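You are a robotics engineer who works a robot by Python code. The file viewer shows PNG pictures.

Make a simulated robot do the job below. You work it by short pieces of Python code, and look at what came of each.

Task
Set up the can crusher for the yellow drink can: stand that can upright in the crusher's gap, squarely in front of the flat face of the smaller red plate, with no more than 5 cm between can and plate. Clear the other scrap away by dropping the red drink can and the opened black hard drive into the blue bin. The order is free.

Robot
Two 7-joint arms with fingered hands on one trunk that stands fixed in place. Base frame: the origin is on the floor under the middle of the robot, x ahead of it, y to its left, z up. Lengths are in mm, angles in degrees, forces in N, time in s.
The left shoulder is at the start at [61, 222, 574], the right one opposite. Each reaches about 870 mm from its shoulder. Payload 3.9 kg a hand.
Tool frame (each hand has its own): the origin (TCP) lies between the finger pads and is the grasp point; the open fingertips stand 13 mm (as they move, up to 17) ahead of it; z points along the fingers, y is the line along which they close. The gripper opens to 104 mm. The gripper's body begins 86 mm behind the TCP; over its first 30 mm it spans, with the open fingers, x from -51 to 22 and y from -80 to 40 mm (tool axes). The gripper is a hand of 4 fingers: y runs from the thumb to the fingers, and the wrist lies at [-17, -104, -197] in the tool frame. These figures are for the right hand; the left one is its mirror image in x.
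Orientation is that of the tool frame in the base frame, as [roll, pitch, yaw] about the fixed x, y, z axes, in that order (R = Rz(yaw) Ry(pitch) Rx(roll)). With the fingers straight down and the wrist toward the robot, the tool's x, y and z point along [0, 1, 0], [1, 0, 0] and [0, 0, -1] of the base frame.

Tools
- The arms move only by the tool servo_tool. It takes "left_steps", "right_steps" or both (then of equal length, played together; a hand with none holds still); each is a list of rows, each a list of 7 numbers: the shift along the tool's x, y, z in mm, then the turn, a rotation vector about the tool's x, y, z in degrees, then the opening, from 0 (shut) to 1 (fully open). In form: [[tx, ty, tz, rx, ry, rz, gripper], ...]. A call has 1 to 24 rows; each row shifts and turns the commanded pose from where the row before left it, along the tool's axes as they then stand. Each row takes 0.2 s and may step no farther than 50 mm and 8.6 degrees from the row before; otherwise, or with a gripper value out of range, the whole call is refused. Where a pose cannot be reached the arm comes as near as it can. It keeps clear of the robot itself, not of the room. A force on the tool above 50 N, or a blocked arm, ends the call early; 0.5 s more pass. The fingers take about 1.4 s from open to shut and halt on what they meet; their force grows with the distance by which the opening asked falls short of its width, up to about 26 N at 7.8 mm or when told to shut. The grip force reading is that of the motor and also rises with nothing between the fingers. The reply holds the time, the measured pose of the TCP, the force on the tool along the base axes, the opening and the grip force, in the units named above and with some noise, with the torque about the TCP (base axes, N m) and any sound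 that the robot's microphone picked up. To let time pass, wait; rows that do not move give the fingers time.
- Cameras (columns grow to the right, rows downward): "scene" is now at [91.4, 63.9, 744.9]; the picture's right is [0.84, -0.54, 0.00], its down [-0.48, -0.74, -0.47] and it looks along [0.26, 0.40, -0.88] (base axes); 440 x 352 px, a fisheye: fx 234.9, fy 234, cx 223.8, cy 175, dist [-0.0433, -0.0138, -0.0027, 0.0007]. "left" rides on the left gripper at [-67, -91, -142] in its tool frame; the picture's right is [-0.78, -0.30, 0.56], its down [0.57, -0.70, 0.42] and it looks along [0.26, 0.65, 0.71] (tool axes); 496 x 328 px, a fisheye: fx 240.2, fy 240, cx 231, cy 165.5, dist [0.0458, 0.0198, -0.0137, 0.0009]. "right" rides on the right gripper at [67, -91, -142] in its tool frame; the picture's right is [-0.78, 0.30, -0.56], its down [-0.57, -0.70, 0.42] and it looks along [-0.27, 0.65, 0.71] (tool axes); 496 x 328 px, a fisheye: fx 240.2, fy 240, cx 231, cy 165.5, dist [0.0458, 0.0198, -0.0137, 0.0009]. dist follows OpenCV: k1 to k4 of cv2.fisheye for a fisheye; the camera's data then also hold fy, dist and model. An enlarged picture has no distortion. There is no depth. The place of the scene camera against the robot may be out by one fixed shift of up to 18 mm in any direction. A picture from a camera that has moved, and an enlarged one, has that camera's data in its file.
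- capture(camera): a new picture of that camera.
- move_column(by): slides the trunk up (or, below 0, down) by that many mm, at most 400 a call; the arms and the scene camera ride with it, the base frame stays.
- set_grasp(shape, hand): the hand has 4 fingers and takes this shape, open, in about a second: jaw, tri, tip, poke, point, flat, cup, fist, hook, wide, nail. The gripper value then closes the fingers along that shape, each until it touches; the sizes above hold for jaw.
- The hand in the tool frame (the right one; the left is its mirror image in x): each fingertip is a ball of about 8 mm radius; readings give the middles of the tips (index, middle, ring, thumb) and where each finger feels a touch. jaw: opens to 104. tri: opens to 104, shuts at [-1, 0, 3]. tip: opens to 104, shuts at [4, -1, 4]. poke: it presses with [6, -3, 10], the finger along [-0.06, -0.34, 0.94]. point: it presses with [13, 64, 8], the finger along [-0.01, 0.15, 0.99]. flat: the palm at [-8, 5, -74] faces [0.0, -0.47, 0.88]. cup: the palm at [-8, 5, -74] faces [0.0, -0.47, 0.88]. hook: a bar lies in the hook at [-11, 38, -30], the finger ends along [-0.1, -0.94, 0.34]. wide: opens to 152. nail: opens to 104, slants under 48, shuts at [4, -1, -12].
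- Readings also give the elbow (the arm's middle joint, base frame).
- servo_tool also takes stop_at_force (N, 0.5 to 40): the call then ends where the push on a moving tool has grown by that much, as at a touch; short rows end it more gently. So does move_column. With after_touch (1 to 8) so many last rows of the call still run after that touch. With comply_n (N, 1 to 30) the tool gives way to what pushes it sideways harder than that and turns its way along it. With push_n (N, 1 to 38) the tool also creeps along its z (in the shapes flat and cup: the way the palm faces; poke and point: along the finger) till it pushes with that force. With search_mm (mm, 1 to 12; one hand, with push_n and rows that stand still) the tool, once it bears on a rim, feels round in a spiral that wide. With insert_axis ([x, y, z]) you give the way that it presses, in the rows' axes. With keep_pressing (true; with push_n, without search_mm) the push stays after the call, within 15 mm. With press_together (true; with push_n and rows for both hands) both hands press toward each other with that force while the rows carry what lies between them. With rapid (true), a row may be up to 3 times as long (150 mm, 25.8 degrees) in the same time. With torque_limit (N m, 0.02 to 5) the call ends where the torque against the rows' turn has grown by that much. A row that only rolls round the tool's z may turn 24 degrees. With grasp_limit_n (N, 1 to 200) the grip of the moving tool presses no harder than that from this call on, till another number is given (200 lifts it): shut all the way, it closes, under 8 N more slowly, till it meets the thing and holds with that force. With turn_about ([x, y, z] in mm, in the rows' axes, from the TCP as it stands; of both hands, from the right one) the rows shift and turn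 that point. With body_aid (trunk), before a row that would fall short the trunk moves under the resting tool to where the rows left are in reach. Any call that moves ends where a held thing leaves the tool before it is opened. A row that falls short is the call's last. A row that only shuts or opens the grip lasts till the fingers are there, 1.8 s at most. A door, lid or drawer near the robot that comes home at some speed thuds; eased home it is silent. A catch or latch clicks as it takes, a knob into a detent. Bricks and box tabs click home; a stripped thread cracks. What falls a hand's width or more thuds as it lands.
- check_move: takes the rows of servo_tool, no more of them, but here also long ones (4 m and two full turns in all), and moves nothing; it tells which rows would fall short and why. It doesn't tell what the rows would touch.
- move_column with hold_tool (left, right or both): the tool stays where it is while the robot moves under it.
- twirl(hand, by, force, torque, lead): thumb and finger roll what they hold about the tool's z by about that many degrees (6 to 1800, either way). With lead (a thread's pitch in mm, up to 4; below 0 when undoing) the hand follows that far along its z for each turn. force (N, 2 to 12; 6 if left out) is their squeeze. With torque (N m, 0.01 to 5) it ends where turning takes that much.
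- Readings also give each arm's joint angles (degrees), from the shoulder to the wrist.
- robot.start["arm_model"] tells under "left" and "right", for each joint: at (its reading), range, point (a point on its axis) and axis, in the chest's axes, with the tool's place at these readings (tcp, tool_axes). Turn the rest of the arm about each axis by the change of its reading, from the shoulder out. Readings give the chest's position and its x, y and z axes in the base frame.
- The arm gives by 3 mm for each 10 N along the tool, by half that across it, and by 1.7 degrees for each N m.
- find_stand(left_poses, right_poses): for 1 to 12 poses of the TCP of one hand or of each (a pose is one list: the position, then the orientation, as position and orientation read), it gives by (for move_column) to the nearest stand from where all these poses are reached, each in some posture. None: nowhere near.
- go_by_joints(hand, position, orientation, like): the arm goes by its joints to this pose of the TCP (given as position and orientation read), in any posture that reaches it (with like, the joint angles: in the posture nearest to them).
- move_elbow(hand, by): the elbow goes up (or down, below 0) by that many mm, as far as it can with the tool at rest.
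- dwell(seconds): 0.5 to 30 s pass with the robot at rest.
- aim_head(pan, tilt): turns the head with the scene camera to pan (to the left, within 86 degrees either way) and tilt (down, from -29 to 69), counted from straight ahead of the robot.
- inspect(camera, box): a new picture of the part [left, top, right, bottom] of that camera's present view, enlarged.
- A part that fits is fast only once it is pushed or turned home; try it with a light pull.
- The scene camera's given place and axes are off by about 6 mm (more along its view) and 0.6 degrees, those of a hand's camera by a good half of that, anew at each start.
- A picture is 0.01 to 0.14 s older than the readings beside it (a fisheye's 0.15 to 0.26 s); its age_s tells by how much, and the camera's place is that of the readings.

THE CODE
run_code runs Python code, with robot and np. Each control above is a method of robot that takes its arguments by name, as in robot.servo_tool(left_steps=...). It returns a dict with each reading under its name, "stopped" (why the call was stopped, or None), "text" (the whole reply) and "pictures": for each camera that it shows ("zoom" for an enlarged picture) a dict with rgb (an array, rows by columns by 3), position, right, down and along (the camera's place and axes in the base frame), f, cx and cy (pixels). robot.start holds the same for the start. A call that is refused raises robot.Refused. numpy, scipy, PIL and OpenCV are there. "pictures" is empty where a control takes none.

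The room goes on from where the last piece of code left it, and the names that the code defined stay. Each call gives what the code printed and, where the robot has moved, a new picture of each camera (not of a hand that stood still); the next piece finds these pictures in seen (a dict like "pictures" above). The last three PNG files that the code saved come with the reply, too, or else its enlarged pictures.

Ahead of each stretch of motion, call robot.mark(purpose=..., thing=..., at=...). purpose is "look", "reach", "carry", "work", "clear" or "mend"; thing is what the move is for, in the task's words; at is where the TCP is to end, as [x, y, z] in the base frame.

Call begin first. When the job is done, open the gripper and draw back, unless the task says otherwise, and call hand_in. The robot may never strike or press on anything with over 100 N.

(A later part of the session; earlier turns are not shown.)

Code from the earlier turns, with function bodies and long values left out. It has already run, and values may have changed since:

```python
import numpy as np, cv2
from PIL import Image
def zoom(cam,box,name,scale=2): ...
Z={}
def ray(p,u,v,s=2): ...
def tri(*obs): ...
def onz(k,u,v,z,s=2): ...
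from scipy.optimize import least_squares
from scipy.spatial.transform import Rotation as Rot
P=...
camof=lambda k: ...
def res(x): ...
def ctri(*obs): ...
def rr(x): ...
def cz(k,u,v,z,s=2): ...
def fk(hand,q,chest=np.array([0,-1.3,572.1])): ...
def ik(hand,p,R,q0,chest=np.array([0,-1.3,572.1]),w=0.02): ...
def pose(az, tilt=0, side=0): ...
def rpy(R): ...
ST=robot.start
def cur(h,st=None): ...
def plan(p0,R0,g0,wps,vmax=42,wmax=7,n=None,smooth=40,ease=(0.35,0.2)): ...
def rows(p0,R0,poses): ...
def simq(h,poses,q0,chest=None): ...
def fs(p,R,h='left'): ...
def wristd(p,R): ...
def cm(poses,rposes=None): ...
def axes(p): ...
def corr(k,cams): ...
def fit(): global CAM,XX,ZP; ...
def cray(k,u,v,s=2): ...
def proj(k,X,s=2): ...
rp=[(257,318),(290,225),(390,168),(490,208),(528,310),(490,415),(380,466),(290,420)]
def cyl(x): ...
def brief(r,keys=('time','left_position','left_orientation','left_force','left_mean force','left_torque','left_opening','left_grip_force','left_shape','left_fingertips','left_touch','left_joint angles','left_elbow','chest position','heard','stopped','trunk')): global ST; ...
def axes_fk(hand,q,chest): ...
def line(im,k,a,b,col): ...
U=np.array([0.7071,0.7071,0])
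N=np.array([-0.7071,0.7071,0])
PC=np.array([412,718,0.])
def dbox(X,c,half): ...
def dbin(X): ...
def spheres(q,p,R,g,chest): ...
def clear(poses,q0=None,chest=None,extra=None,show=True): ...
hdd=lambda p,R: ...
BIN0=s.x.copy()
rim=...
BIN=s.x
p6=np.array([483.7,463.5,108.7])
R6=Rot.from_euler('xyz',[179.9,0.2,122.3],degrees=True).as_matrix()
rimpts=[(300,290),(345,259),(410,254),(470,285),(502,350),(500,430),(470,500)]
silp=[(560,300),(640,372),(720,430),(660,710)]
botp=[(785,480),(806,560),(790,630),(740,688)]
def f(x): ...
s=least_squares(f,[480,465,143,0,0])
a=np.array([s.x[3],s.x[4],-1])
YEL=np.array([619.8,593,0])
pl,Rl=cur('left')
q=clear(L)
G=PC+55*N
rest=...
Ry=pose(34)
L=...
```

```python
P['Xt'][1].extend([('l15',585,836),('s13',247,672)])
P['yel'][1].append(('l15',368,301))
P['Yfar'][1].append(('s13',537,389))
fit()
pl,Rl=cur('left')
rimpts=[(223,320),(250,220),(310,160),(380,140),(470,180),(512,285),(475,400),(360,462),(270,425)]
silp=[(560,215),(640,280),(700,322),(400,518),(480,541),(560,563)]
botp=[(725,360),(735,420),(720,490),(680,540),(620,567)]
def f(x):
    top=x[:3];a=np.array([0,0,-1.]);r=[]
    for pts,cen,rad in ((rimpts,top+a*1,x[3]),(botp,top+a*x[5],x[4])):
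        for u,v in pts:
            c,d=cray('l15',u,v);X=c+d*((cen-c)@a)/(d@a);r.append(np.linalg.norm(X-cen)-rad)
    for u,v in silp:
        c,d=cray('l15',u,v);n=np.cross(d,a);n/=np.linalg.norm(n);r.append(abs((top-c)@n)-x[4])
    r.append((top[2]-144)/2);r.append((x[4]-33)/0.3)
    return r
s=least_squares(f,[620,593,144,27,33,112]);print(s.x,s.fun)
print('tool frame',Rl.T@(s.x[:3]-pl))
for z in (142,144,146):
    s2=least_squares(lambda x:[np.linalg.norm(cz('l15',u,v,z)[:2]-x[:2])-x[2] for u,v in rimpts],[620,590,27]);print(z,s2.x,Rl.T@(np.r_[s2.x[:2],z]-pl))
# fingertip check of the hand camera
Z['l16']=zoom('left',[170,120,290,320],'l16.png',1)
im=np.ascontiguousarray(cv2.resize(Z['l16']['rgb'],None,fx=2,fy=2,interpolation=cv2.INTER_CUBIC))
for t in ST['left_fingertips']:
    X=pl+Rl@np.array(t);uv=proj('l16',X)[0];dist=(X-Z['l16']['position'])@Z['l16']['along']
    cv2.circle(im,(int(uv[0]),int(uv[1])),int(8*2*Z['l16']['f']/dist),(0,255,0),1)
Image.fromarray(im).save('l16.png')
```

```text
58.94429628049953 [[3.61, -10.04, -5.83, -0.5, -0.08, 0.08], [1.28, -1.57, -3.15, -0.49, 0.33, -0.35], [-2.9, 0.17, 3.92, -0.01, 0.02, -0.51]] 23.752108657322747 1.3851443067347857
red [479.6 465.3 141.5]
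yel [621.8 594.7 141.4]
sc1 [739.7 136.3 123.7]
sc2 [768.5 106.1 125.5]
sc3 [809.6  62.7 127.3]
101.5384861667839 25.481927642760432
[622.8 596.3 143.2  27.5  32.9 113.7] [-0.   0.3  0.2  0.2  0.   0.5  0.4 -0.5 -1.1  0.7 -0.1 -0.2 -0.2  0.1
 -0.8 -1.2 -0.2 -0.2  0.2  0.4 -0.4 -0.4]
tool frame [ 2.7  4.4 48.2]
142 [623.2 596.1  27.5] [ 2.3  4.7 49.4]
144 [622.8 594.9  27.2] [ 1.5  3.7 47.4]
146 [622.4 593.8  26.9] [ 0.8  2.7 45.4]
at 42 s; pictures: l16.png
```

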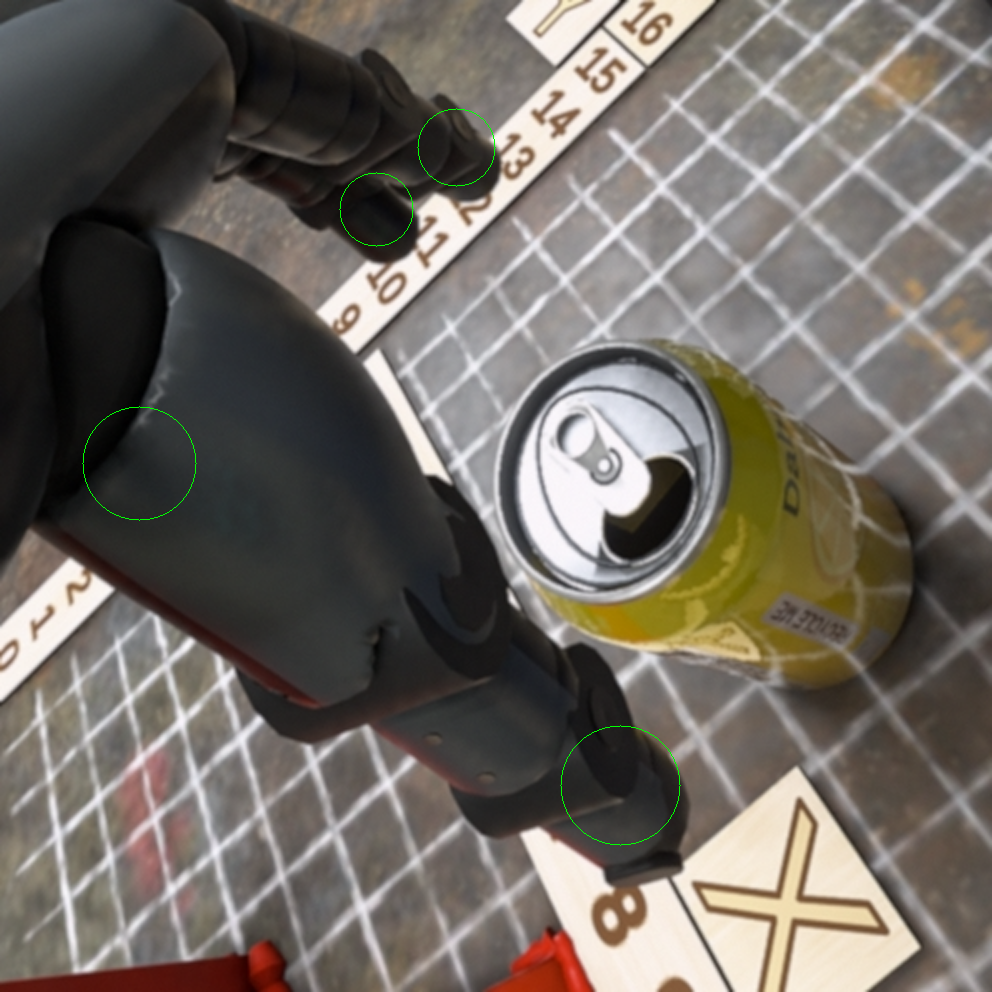

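```python
def topc(k,pts,z=None,rad=None):
    if z is None:
        s=least_squares(lambda x:[np.linalg.norm(cz(k,u,v,x[2])[:2]-x[:2])-rad for u,v in pts],[*cz(k,*np.mean(pts,0),142)[:2],142]);return s.x
    s=least_squares(lambda x:[np.linalg.norm(cz(k,u,v,z)[:2]-x[:2])-x[2] for u,v in pts],[*cz(k,*np.mean(pts,0),z)[:2],27]);return s.x
r6=[(300,290),(345,259),(410,254),(470,285),(502,350),(500,430),(470,500)]
for z in (140,142,144):
    s=least_squares(lambda x:[np.linalg.norm(cz('l6',u,v,z)[:2]-x[:2])-27.5 for u,v in r6],[480,465]);print('l6',z,R6.T@(np.r_[s.x,z]-p6),s.fun)
    c=topc('l4',rp,z);print('   l4',c,'-> tool at grasp',R6.T@(np.r_[c[:2],z]-p6))
    c=topc('l15',rimpts,z);print('   l15',c)
print(ctri(('l15',368,301),('s13',406,428),('s2',684,292),('l2',301,159)))
Z['s14']=zoom('scene',[240,70,275,112],'s14.png')
```

```text
l6 140 [  5.8  -3.  -31.3] [ 1.3  1.  -0.9 -0.8  0.2  1.   0.9]
   l4 [480.1 467.3  27.6] -> tool at grasp [  5.   -1.  -31.3]
   l15 [623.7 597.3  27.8]
l6 142 [  5.1  -4.8 -33.3] [ 0.9  0.8 -0.8 -0.7  0.2  0.8  0.5]
   l4 [479.7 466.2  27.3] -> tool at grasp [  4.3  -1.8 -33.3]
   l15 [623.2 596.1  27.5]
l6 144 [  4.3  -6.6 -35.3] [ 0.6  0.7 -0.7 -0.5  0.3  0.7  0.1]
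   l4 [479.4 465.2  27. ] -> tool at grasp [  3.6  -2.7 -35.3]
   l15 [622.8 594.9  27.2]
(array([621.9, 594. , 142. ]), [0.1, 1.8, 1.1, 1.1])
at 42 s; pictures: s14.png
```

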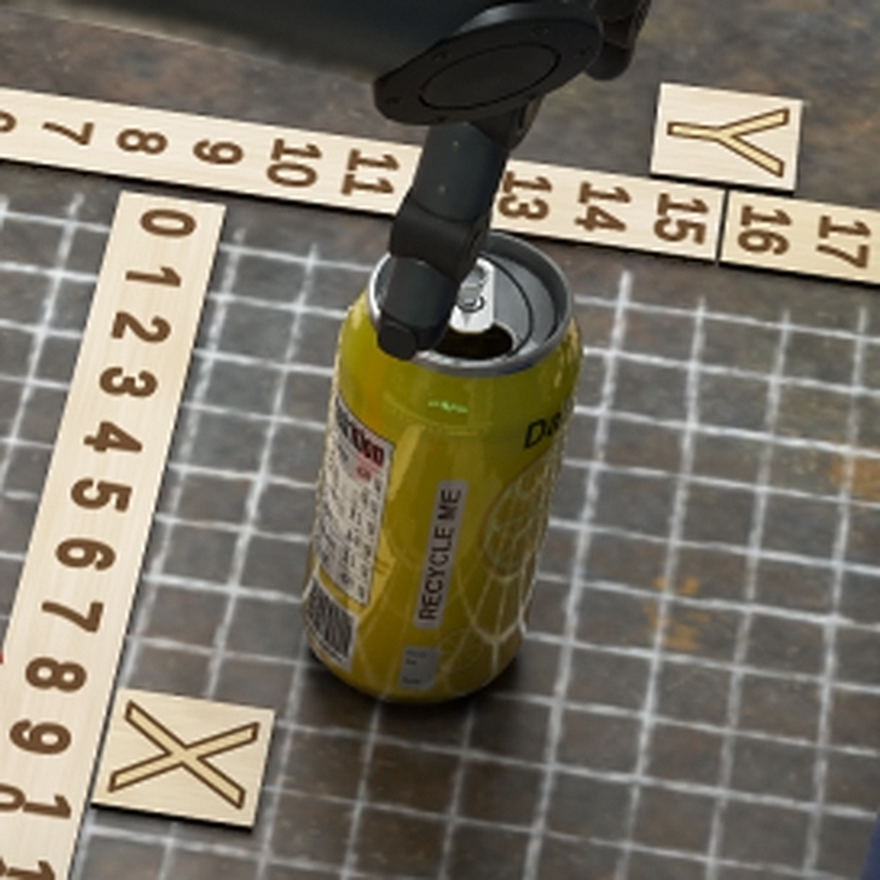

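```python
YEL=np.array([623.1,596.0,0]);pl,Rl=cur('left')
ty=YEL+0.3*Ry[:,0]+[0,0,119]
L=plan(pl,Rl,1,[(ty+[0,0,45],Ry,0.97),(ty,Ry,0.8)],vmax=22,smooth=15,ease=(0.35,0.15))
brief(robot.servo_tool(left_steps=rows(pl,Rl,L)))
Z['l17']=zoom('left',[130,130,330,300],'l17.png')
Z['s15']=zoom('scene',[235,60,285,115],'s15.png')
```

```text
time: 44.9
left_position: [623.4, 597.2, 116.9]
left_orientation: [180.0, 0.1, 124.0]
left_force: [0.6, 0.1, -0.1]
left_torque: [-0.04, -0.01, -0.02]
left_opening: 82.5
left_grip_force: 0.0
left_shape: tri
left_fingertips: [[-11.3, 49.2, 4.6], [11.2, 48.1, 4.3], [30.0, -6.6, -53.9], [0.0, -50.2, 3.2]]
left_joint angles: [36.5, 61.7, -63.4, 53.3, 51.4, -29.3, 57.4]
left_elbow: [227.7, 450.0, 463.4]
left joints allow a turn about the tool's z of: [10.0, -50.0]
trunk travel left (down, up): [-25.0, 915.0]
chest position: [-0.6, 0.9, 572.5]
at 45 s; pictures: scene, left, l17.png, s15.png
```

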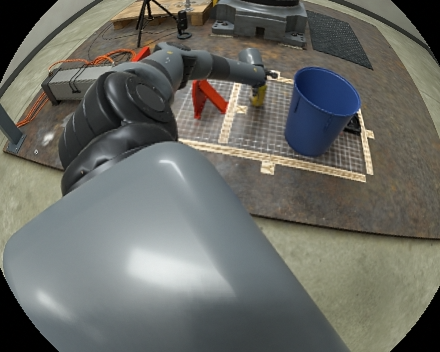

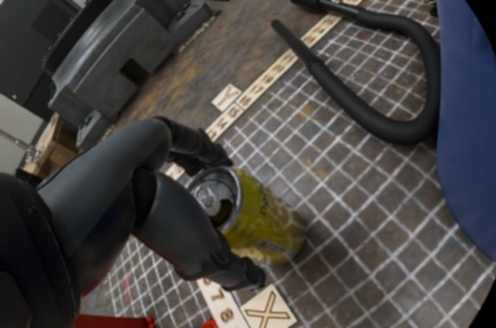

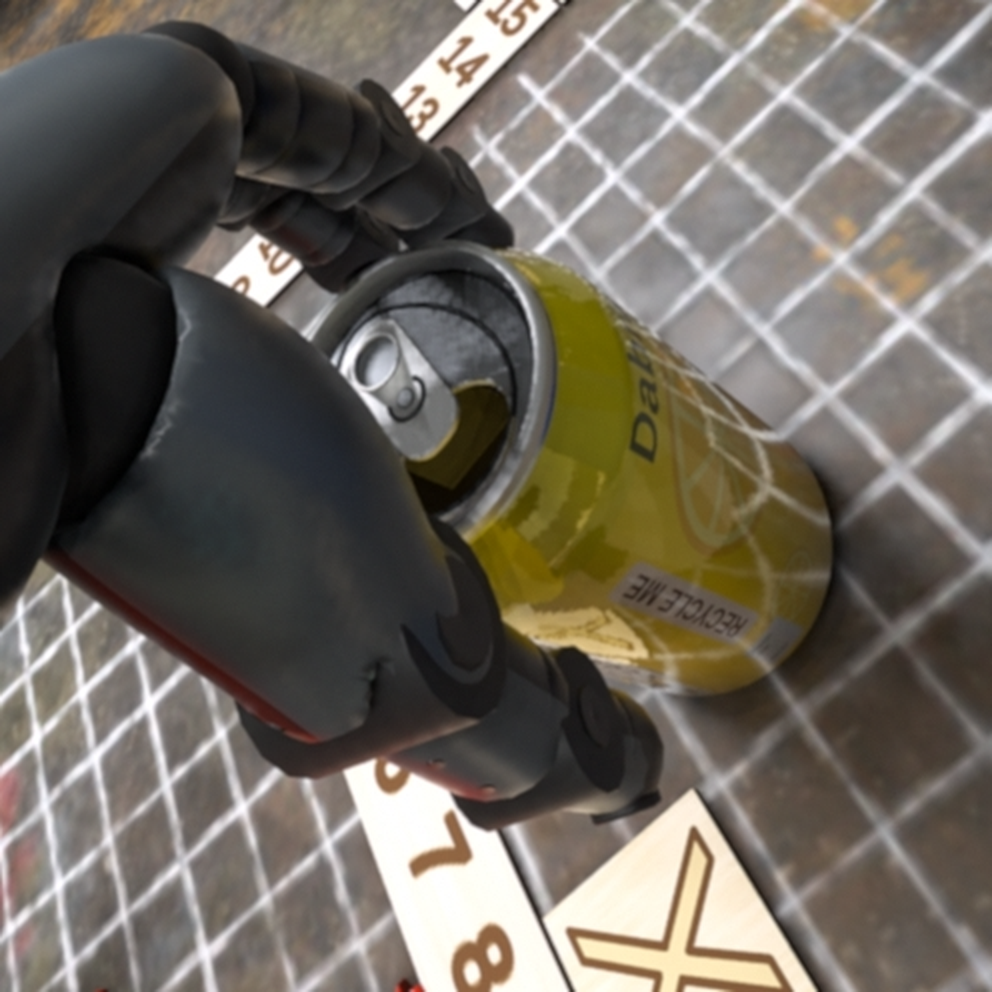

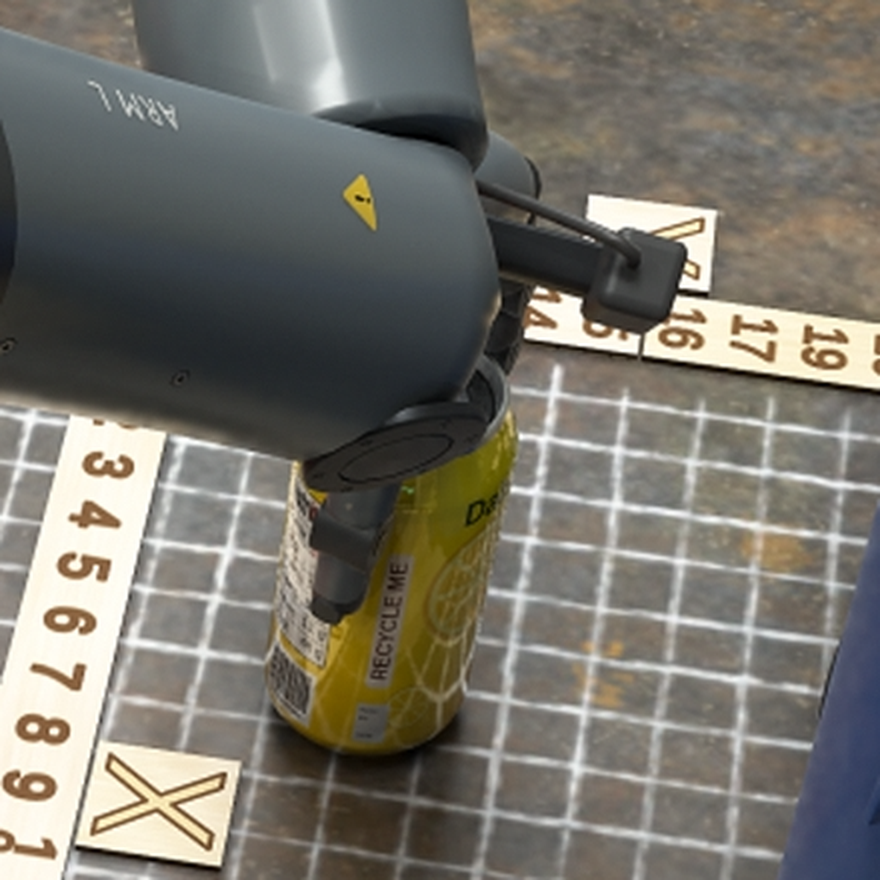

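```python
pl,Rl=cur('left')
r17=[(320,315),(370,267),(450,241),(520,272),(556,360),(542,440),(500,505)]
for z in (140,142,144):
    s=least_squares(lambda x:[np.linalg.norm(cz('l17',u,v,z)[:2]-x[:2])-27.5 for u,v in r17],[623,596]);print(z,s.x,Rl.T@(np.r_[s.x,z]-pl),s.fun)
print('rivet',ctri(('l15',358,293),('l17',405,398)))
print('X tag',ctri(('l15',585,836),('l17',678,964)))
# vertical tangent planes of the wall give the axis free of the height
sil17=[(640,320),(720,390),(795,450)]
def f(x):
    r=[]
    for k,pts in (('l17',sil17),('l15',silp)):
        for u,v in pts:
            c,d=cray(k,u,v);n=np.cross(d,[0,0,1]);n/=np.linalg.norm(n);r.append(abs((np.r_[x[:2],0]-c)@n)-32.9)
    return r
s=least_squares(f,[623,596]);print(s.x,Rl.T@(np.r_[s.x,117]-pl),s.fun)
```

```text
140 [624.2 598.8] [  0.8   1.5 -23.1] [ 1.5  0.6 -0.4 -0.6  0.6  1.   0.5]
142 [623.1 597.3] [  0.2  -0.2 -25.1] [ 1.   0.4 -0.4 -0.5  0.6  0.8  0.1]
144 [622.  595.8] [ -0.5  -2.  -27.1] [ 0.4  0.1 -0.3 -0.3  0.5  0.5 -0.4]
rivet (array([622.3, 595.1, 144.1]), [0.4, 0.4])
X tag (array([540.1, 588.3,  33.7]), [0.0, 0.0])
[622.8 597.5] [ 0.6 -0.4 -0.1] [ 0.5 -0.3 -0.2 -0.1 -0.4  0.5 -0.3  0.   0.3]
at 45 s; pictures: none, as the robot has not moved
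```

```python
brief(robot.servo_tool(left_steps=[[0,0,0,0,0,0,0]],grasp_limit_n=4))
Z['l18']=zoom('left',[130,130,330,300],'l18.png')
brief(robot.dwell(seconds=1.5))
Z['l19']=zoom('left',[130,130,330,300],'l19.png')
```

```text
time: 46.4
left_position: [623.6, 596.9, 117.0]
left_orientation: [179.9, 0.1, 124.0]
left_force: [-0.1, 0.6, -0.4]
left_mean force: [-0.1, 0.13, -0.24]
left_torque: [0.02, 0.01, -0.01]
left_opening: 59.2
left_grip_force: 3.7
left_shape: tri
left_fingertips: [[-9.6, 35.0, 4.1], [10.6, 34.1, 3.9], [30.0, -6.6, -53.9], [-0.2, -42.7, 2.5]]
left_touch: [[-8.9, 28.3, 4.3], [8.5, 26.8, 4.1], -, [-0.7, -34.8, 2.7]]
left_joint angles: [36.5, 61.7, -63.4, 53.3, 51.4, -29.3, 57.4]
left_elbow: [227.7, 450.0, 463.4]
left joints allow a turn about the tool's z of: [10.0, -50.0]
trunk travel left (down, up): [-25.0, 915.0]
chest position: [-0.6, 0.8, 572.5]
time: 47.9
left_position: [623.6, 597.0, 117.0]
left_orientation: [179.9, 0.1, 124.0]
left_force: [0.7, -0.3, -0.8]
left_mean force: [0.08, -0.02, -0.04]
left_torque: [0.01, -0.03, -0.01]
left_opening: 58.0
left_grip_force: 3.3
left_shape: tri
left_fingertips: [[-9.6, 35.0, 4.1], [11.5, 33.3, 4.0], [30.5, -6.0, -61.7], [-0.3, -41.5, 3.7]]
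left_touch: [[-8.7, 27.5, 4.3], [8.7, 27.5, 3.9], -, [0.5, -35.3, 3.3]]
left_joint angles: [36.5, 61.7, -63.4, 53.3, 51.4, -29.3, 57.4]
left_elbow: [227.7, 450.0, 463.4]
trunk travel left (down, up): [-25.0, 915.0]
chest position: [-0.6, 0.8, 572.5]
at 48 s; pictures: scene, left, l18.png, l19.png
```

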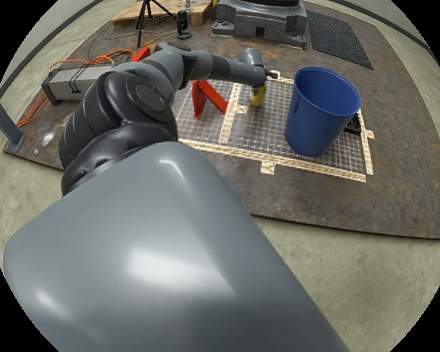

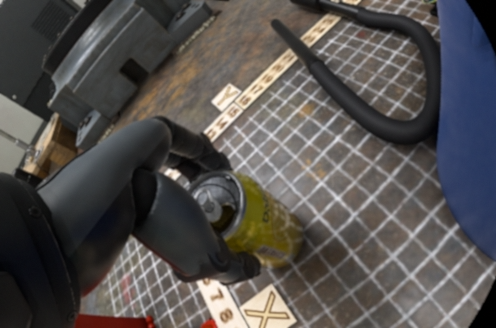

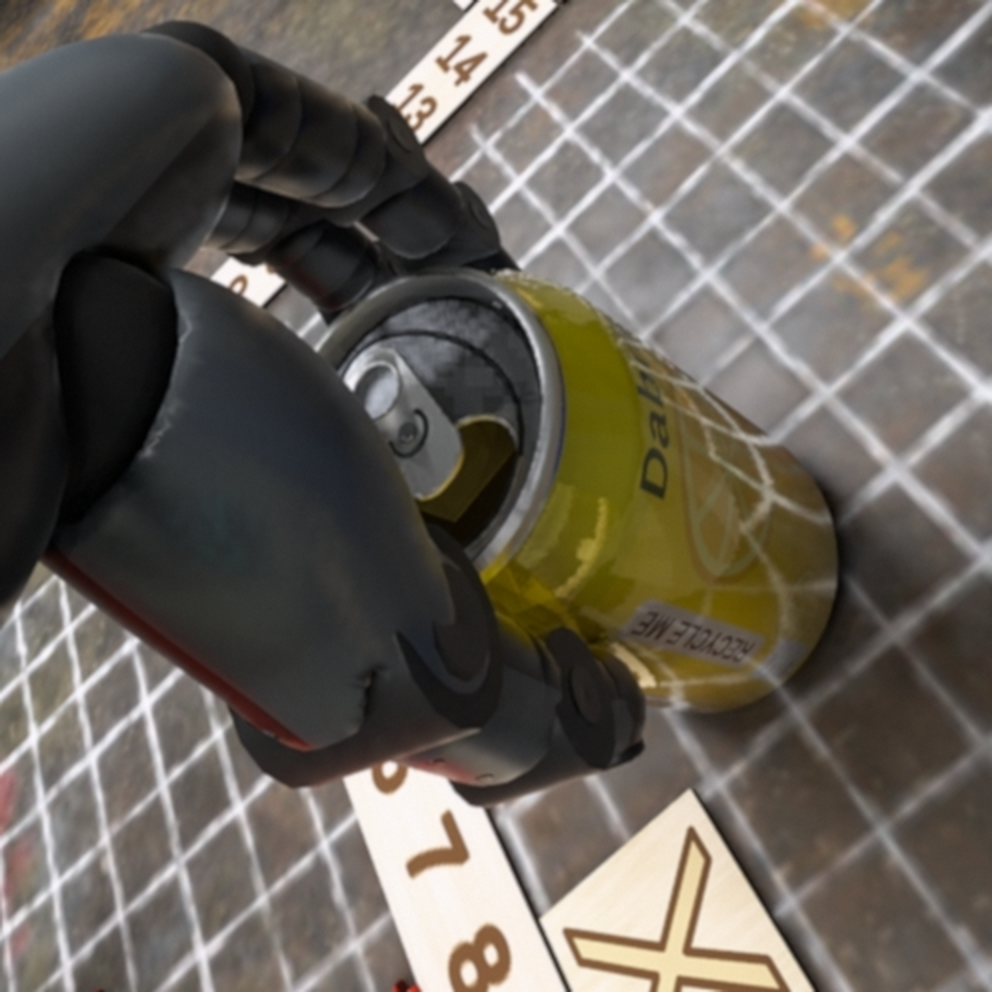

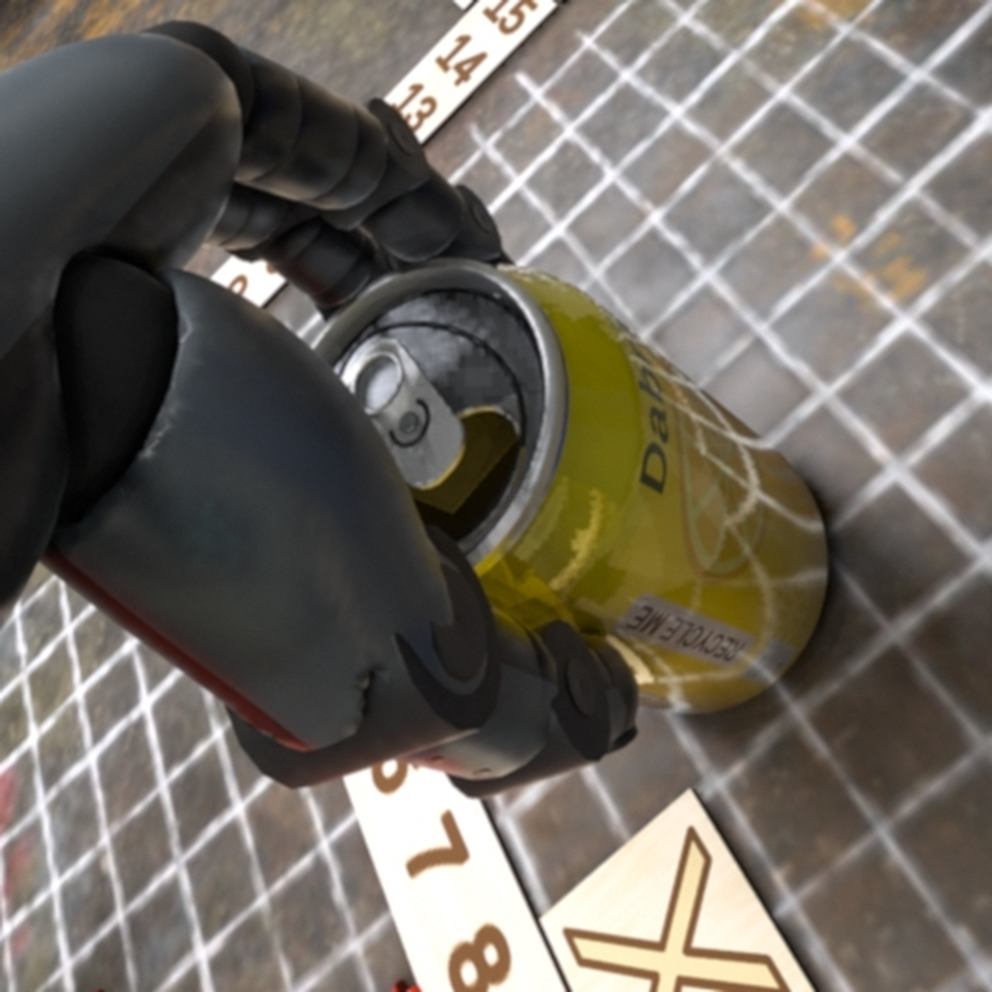

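```python
n1=ctri(('s6',279,335),('l2',287,722))[0];zt=n1[2]
f1=cz('s6',389,98,zt);sh=ctri(('s2',126,408),('l2',375,743))[0];bt=ctri(('s6',317,762),('l7',298,686),('l2',490,731))[0]
print(n1,f1,sh,bt)
PC=(n1+f1)/2;PC[2]=0
ru=cz('s2',493,233,ZP)-cz('s2',341,818,ZP);print('ruler az',np.degrees(np.arctan2(ru[1],ru[0])),'plate az',np.degrees(np.arctan2(*(f1-n1)[1::-1])),PC,(sh-PC)@N,(bt-PC)@N,(bt-PC)@U)
G=PC+55*N
pl,Rl=cur('left')
can=lambda p,R:[(p+R@np.array([0,-4,z]),34,'can') for z in (0,35,70)]
for az in (25,34,55):
    Rg=pose(az);tg=G+3.7*Rg[:,1]
    L=plan(pl,Rl,0,[(pl+[0,0,70],Rl,0),(pl+N*60+[0,0,205],Rl,0),(tg+[0,0,335],Rg,0),(tg+[0,0,215],Rg,0)],vmax=36,smooth=60,ease=(0.2,0.2))
    print(az,len(L));clear(L[::2]+[(tg+[0,0,z],Rg,0.6) for z in (190,160,117)],extra=can)
```

```text
[368.4 678.4 190.2] [452.2 757.  190.2] [354.  664.  148.9] [353.5 662.5  27.7]
ruler az 45.72206758547222 plate az 43.141366279988176 [410.3 717.7   0. ] 1.8631517371941397 1.1560517371941381 -79.19358779973582
25 20
[624. 597. 124.] [ 37.  63. -63.  55.  51. -30.  58.] 0.0 {'bin': (36, 'cam'), 'small': (167, 'neck'), 'big': (360, 'elbow')}
[623. 598. 172.] [ 37.  70. -61.  64.  53. -35.  58.] 0.0 {'bin': (43, 'cam'), 'small': (173, 'hand'), 'big': (356, 'elbow')}
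[608. 612. 236.] [ 37.  80. -59.  75.  59. -39.  56.] 0.0 {'bin': (99, 'cam'), 'small': (156, 'hand'), 'big': (361, 'elbow')}
[588. 633. 298.] [ 37.  90. -57.  81.  67. -41.  51.] 0.0 {'bin': (157, 'can'), 'small': (141, 'can'), 'big': (379, 'elbow')}
[543. 661. 324.] [ 33. 100. -57.  86.  77. -36.  45.] 0.0 {'bin': (200, 'can'), 'small': (99, 'can'), 'big': (353, 'hand')}
[483. 696. 328.] [ 29. 110. -61.  89.  92. -27.  32.] 0.0 {'bin': (258, 'can'), 'small': (48, 'can'), 'big': (289, 'hand')}
[424. 730. 332.] [ 32. 116. -68.  88. 116. -23.   7.] 0.0 {'bin': (319, 'can'), 'small': (32, 'can'), 'big': (226, 'hand')}
[378. 756. 318.] [ 36. 117. -77.  82. 138. -24. -18.] 0.0 {'bin': (367, 'can'), 'small': (40, 'can'), 'big': (174, 'hand')}
[375. 758. 258.] [ 33. 110. -79.  77. 145. -19. -26.] 0.0 {'bin': (359, 'cam'), 'small': (21, 'can'), 'big': (163, 'hand')}
[375. 758. 222.] [ 31. 105. -79.  73. 149. -17. -31.] 0.0 {'bin': (349, 'cam'), 'small': (21, 'can'), 'big': (157, 'neck')}
[375. 758. 190.] [ 28. 100. -77.  68. 153. -16. -35.] 0.0 {'bin': (344, 'cam'), 'small': (16, 'hand'), 'big': (143, 'wrist')}
[375. 758. 160.] [ 25.  95. -74.  63. 155. -16. -39.] 0.0 {'bin': (341, 'cam'), 'small': (14, 'hand'), 'big': (126, 'wrist')}
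[375. 758. 117.] [ 21.  87. -70.  54. 156. -17. -44.] 0.0 {'bin': (341, 'cam'), 'small': (14, 'hand'), 'big': (109, 'wrist')}
34 20
[624. 597. 124.] [ 37.  63. -63.  55.  51. -30.  58.] 0.0 {'bin': (36, 'cam'), 'small': (167, 'neck'), 'big': (360, 'elbow')}
[623. 598. 172.] [ 37.  70. -61.  64.  53. -35.  58.] 0.0 {'bin': (43, 'cam'), 'small': (173, 'hand'), 'big': (356, 'elbow')}
[608. 612. 236.] [ 37.  80. -59.  75.  59. -39.  56.] 0.0 {'bin': (99, 'cam'), 'small': (156, 'hand'), 'big': (362, 'elbow')}
[588. 633. 298.] [ 37.  90. -57.  81.  67. -41.  51.] 0.0 {'bin': (157, 'can'), 'small': (141, 'can'), 'big': (379, 'elbow')}
[543. 661. 324.] [ 33. 100. -57.  86.  75. -37.  48.] 0.0 {'bin': (200, 'can'), 'small': (99, 'can'), 'big': (352, 'hand')}
[483. 696. 328.] [ 29. 110. -61.  90.  85. -28.  42.] 0.0 {'bin': (258, 'can'), 'small': (48, 'can'), 'big': (287, 'hand')}
[424. 730. 332.] [ 29. 117. -68.  91. 102. -21.  27.] 0.0 {'bin': (319, 'can'), 'small': (32, 'can'), 'big': (223, 'hand')}
[378. 757. 318.] [ 32. 119. -75.  88. 118. -18.  10.] 0.0 {'bin': (362, 'cam'), 'small': (40, 'can'), 'big': (171, 'hand')}
[374. 759. 258.] [ 29. 112. -78.  85. 115. -12.  12.] 0.0 {'bin': (342, 'cam'), 'small': (21, 'can'), 'big': (160, 'hand')}
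[374. 759. 222.] [ 28. 107. -80.  82. 112.  -8.  15.] 0.0 {'bin': (332, 'cam'), 'small': (21, 'can'), 'big': (160, 'hand')}
[374. 759. 190.] [ 27. 103. -82.  79. 110.  -6.  16.] 0.0 {'bin': (326, 'cam'), 'small': (21, 'can'), 'big': (152, 'neck')}
[374. 759. 160.] [ 26.  98. -82.  74. 110.  -4.  16.] 0.0 {'bin': (323, 'cam'), 'small': (21, 'can'), 'big': (142, 'wrist')}
[374. 759. 117.] [ 19.  90. -74.  67. 112.  -4.  11.] 0.0 {'bin': (324, 'cam'), 'small': (21, 'can'), 'big': (124, 'wrist')}
55 20
[624. 597. 124.] [ 37.  63. -63.  55.  51. -30.  58.] 0.0 {'bin': (36, 'cam'), 'small': (167, 'neck'), 'big': (360, 'elbow')}
[623. 598. 172.] [ 37.  70. -61.  64.  53. -35.  58.] 0.0 {'bin': (43, 'cam'), 'small': (173, 'hand'), 'big': (356, 'elbow')}
[608. 613. 237.] [ 37.  80. -59.  75.  59. -39.  56.] 0.0 {'bin': (99, 'cam'), 'small': (156, 'hand'), 'big': (362, 'elbow')}
[587. 633. 299.] [ 37.  90. -57.  81.  67. -41.  52.] 0.0 {'bin': (158, 'can'), 'small': (140, 'can'), 'big': (379, 'elbow')}
[542. 662. 324.] [ 33. 100. -57.  87.  71. -39.  54.] 0.0 {'bin': (201, 'can'), 'small': (99, 'can'), 'big': (351, 'hand')}
[483. 696. 328.] [ 29. 110. -61.  92.  74. -33.  60.] 0.0 {'bin': (255, 'cam'), 'small': (48, 'can'), 'big': (284, 'hand')}
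[423. 731. 332.] [ 26. 118. -66.  95.  77. -27.  65.] 0.0 {'bin': (301, 'cam'), 'small': (32, 'can'), 'big': (220, 'hand')}
[377. 758. 319.] [ 23. 120. -72.  95.  76. -21.  70.] 0.0 {'bin': (331, 'cam'), 'small': (40, 'can'), 'big': (167, 'hand')}
[374. 760. 259.] [ 20. 113. -75.  90.  60. -16.  85.] 0.0 {'bin': (309, 'cam'), 'small': (20, 'can'), 'big': (154, 'hand')}
[374. 760. 222.] [ 17. 108. -75.  86.  50. -14.  94.] 0.0 {'bin': (298, 'cam'), 'small': (20, 'can'), 'big': (150, 'hand')}
[374. 760. 190.] [ 14. 103. -74.  81.  43. -13. 100.] 0.0 {'bin': (291, 'cam'), 'small': (20, 'can'), 'big': (149, 'hand')}
[374. 760. 160.] [ 11.  98. -72.  77.  38. -12. 104.] 0.0 {'bin': (288, 'cam'), 'small': (20, 'can'), 'big': (149, 'hand')}
[374. 760. 117.] [  9.  90. -70.  69.  33. -12. 105.] 0.0 {'bin': (288, 'cam'), 'small': (20, 'can'), 'big': (149, 'hand')}
at 48 s; pictures: none, as the robot has not moved
```

```python
Rg=pose(57);tg=G+3.7*Rg[:,1]
L=plan(pl,Rl,0,[(pl+[0,0,70],Rl,0),(pl+N*60+[0,0,210],pose(38),0),(tg+10*N+[0,0,338],Rg,0),(tg+5*N+[0,0,230],Rg,0),(tg+[0,0,150],Rg,0)],vmax=37,smooth=60,ease=(0.2,0.2))
t=robot.check_move(left_steps=rows(pl,Rl,L))['text'];print(len(L),tg,t)
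if t.startswith('every row'):
    robot.mark(purpose='carry',thing='yellow drink can',at=[float(tg[0]),float(tg[1]),117])
    brief(robot.servo_tool(left_steps=rows(pl,Rl,L)))
    Z['l20']=zoom('left',[130,130,330,300],'l20.png')
    Z['s16']=zoom('scene',[140,45,230,135],'s16.png')
```

```text
22 [373.4 759.7   0. ] every row is in reach
left fingertips at the last pose, as now bent (base frame): [[400.0, 784.0, 148.0], [381.0, 793.0, 148.0], [344.0, 771.0, 213.0], [350.0, 725.0, 149.0]]
time: 52.8
left_position: [372.7, 759.7, 152.4]
left_orientation: [-179.9, -0.2, 146.9]
left_force: [0.0, -0.1, -0.8]
left_torque: [0.01, 0.01, 0.0]
left_opening: 56.9
left_grip_force: 4.6
left_shape: tri
left_fingertips: [[-9.6, 35.0, 4.1], [11.5, 33.3, 4.0], [30.5, -6.0, -61.7], [-0.3, -41.5, 3.7]]
left_touch: [[-9.4, 28.4, 4.0], [8.4, 28.1, 4.7], -, [-0.9, -34.7, 3.1]]
left_joint angles: [9.6, 96.0, -69.0, 76.0, 39.5, -14.7, 102.3]
left_elbow: [99.4, 513.9, 577.9]
left joints allow a turn about the tool's z of: [60.0, -90.0]
trunk travel left (down, up): [-25.0, 915.0]
chest position: [-0.6, 0.8, 572.2]
at 53 s; pictures: scene, left, l20.png, s16.png
```

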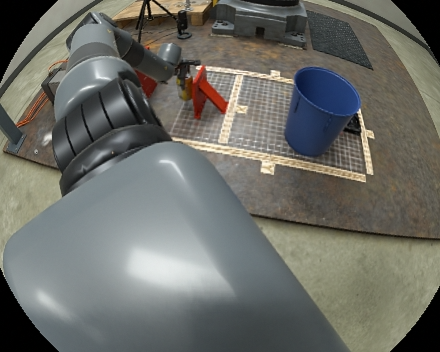

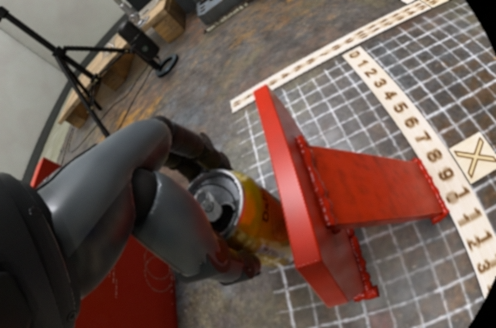

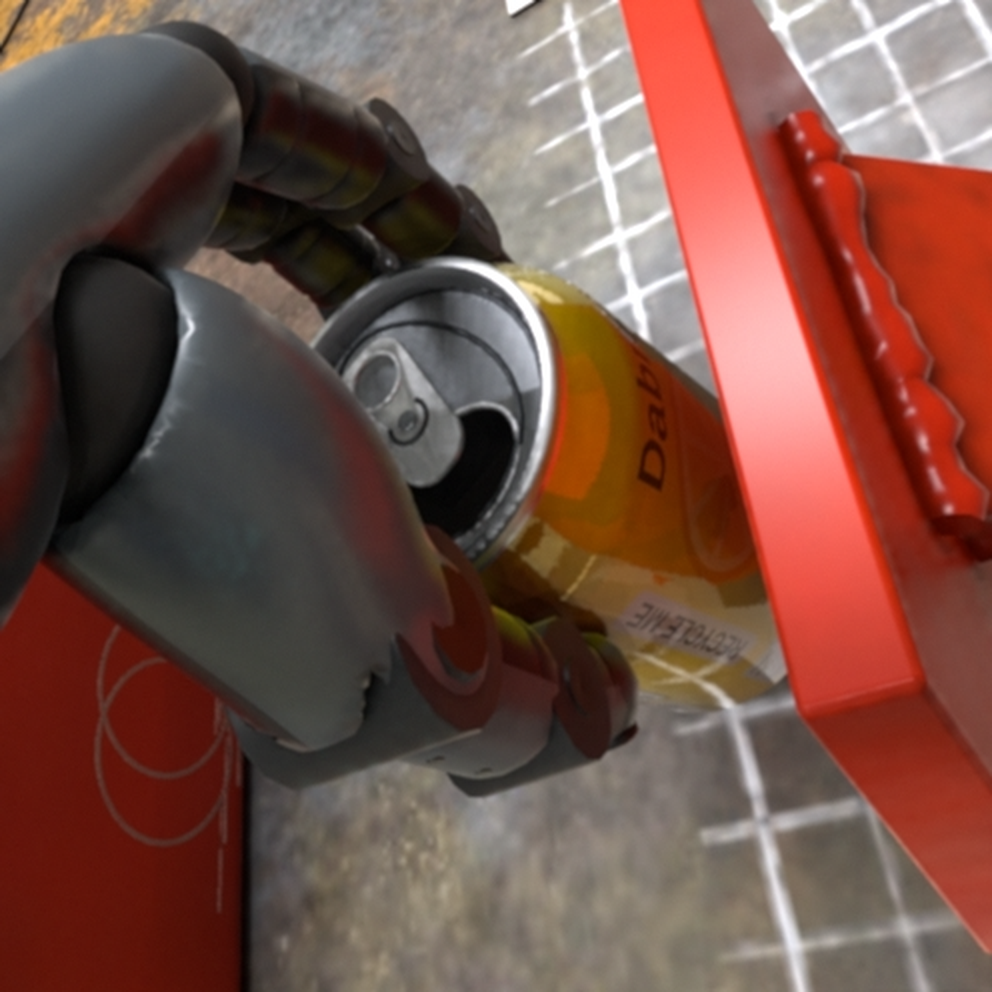

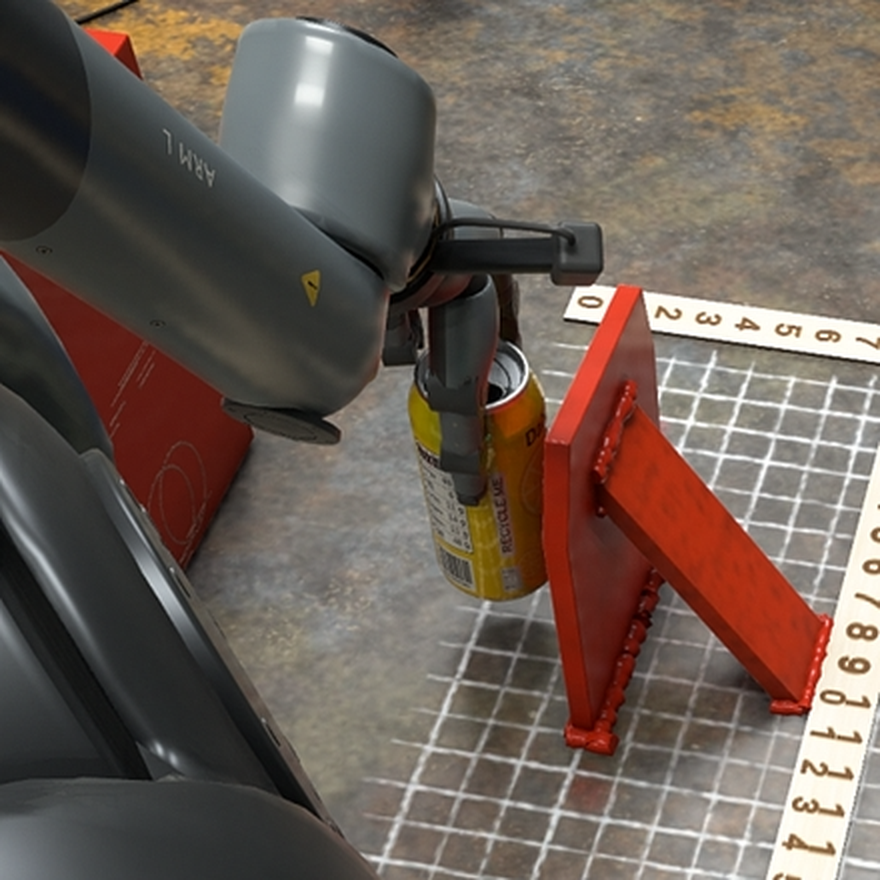

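```python
Z['l21']=zoom('left',[225,70,400,320],'l21.png')
for z in (190,193):
    print(z,cz('l20',801,712,z),cz('l20',922,682,z),cz('l20',621,0,z))
print(ctri(('l20',801,712),('s16',546,441),('l2',287,722)),ctri(('l20',922,682),('s16',568,443)))
```

```text
190 [368.1 679.8 190. ] [376.4 671.5 190. ] [439.8 747.7 190. ]
193 [368.4 678.8 193. ] [376.6 670.7 193. ] [438.2 744.8 193. ]
(array([368.5, 679. , 190.1]), [0.8, 0.3, 0.6]) (array([376.4, 671.3, 191. ]), [0.1, 0.1])
at 53 s; pictures: l21.png
```

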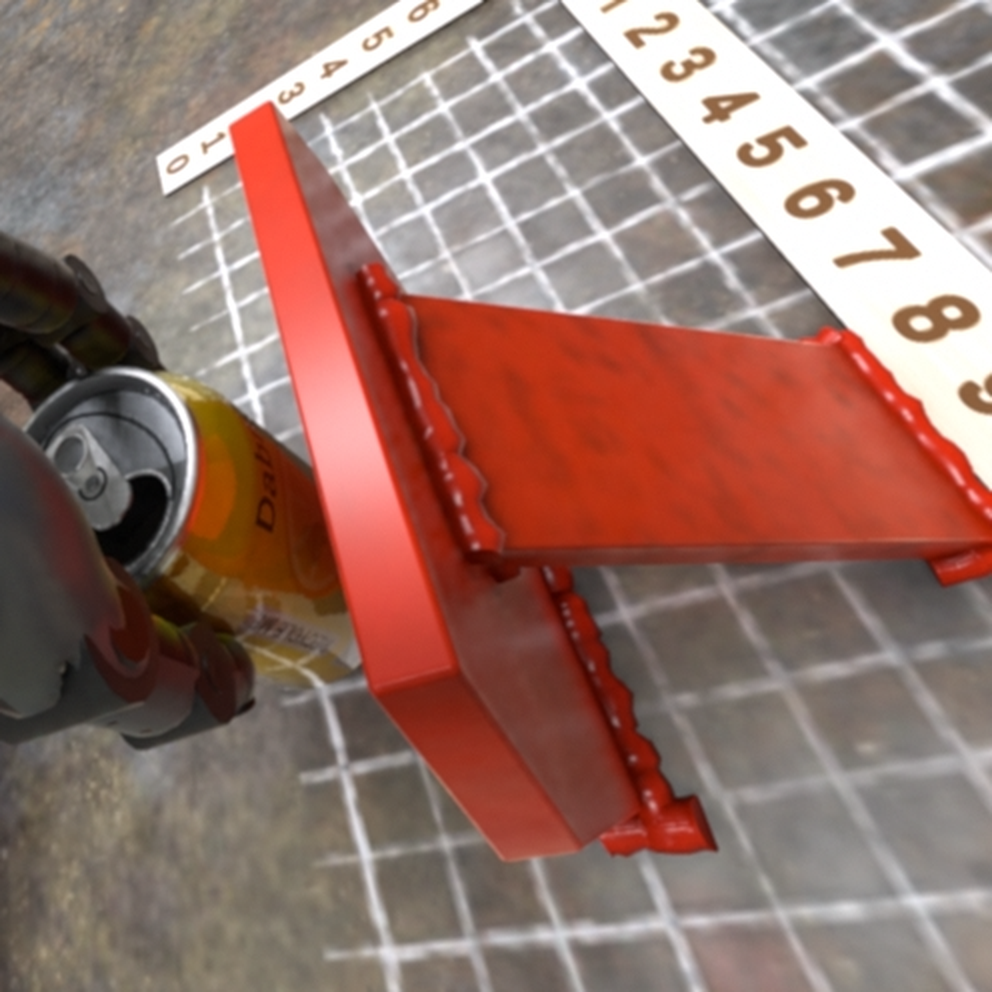

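```python
n1=ctri(('l20',801,712),('s16',546,441),('l2',287,722),('l21',372,694))[0]
f1=ctri(('l21',230,125),('s16',617,286));print(n1,f1,cz('l21',230,125,n1[2]));f1=f1[0]
PC=(n1+f1)/2;PC[2]=0;U2=(f1-n1);U2[2]=0;U2/=np.linalg.norm(U2);N2=np.array([-U2[1],U2[0],0])
pl,Rl=cur('left');cc=pl-3.7*Rl[:,1]
print(PC,U2,'can offset along',(cc-PC)@U2,'gap',(cc-PC)@N2-33)
tg=PC+54*N2+3.7*Rl[:,1]+[0,0,115.5]
print(tg-pl)
if np.linalg.norm((tg-pl)[:2])<8:
    mid=tg+[0,0,10]
    ps=[(pl+(mid-pl)*f,Rl,0) for f in (0.2,0.4,0.6,0.8,1)]+[(tg+[0,0,z],Rl,0) for z in (7,4.5,2.5,1,0)]
    brief(robot.servo_tool(left_steps=rows(pl,Rl,ps),stop_at_force=2.5))
    Z['l22']=zoom('left',[130,130,330,300],'l22.png')
    Z['s17']=zoom('scene',[165,65,215,125],'s17.png')
```

```text
[368.3 679.  190.4] (array([458.7, 769.3, 181.1]), [1.2, 1.2]) [453.7 760.2 190.4]
[413.5 724.1   0. ] [0.7 0.7 0. ] can offset along -7.362237247103085 gap 20.22056022529322
[  4.7   5.8 -36.9]
time: 55.7
left_position: [376.2, 766.2, 116.0]
left_orientation: [-179.8, -0.2, 146.9]
left_force: [-0.6, -0.1, 1.2]
left_torque: [-0.04, 0.01, 0.01]
left_opening: 56.8
left_grip_force: 4.1
left_shape: tri
left_fingertips: [[-9.6, 35.0, 4.1], [11.5, 33.3, 4.0], [30.5, -6.0, -61.7], [-0.3, -41.5, 3.7]]
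left_touch: [[-9.3, 28.9, 4.2], [8.6, 27.6, 4.3], -, [-0.8, -34.1, 2.7]]
left_joint angles: [14.2, 90.1, -74.6, 68.4, 39.1, -12.7, 102.2]
left_elbow: [110.2, 508.7, 546.4]
left joints allow a turn about the tool's z of: [50.0, -80.0]
trunk travel left (down, up): [-20.0, 920.0]
chest position: [-0.1, -0.6, 566.3]
stopped in row 10 (left hand): the force on the tool changed by as much as was asked; the commanded pose now lies on the row's line, as far along as the tool got
at 56 s; pictures: scene, left, l22.png, s17.png
```

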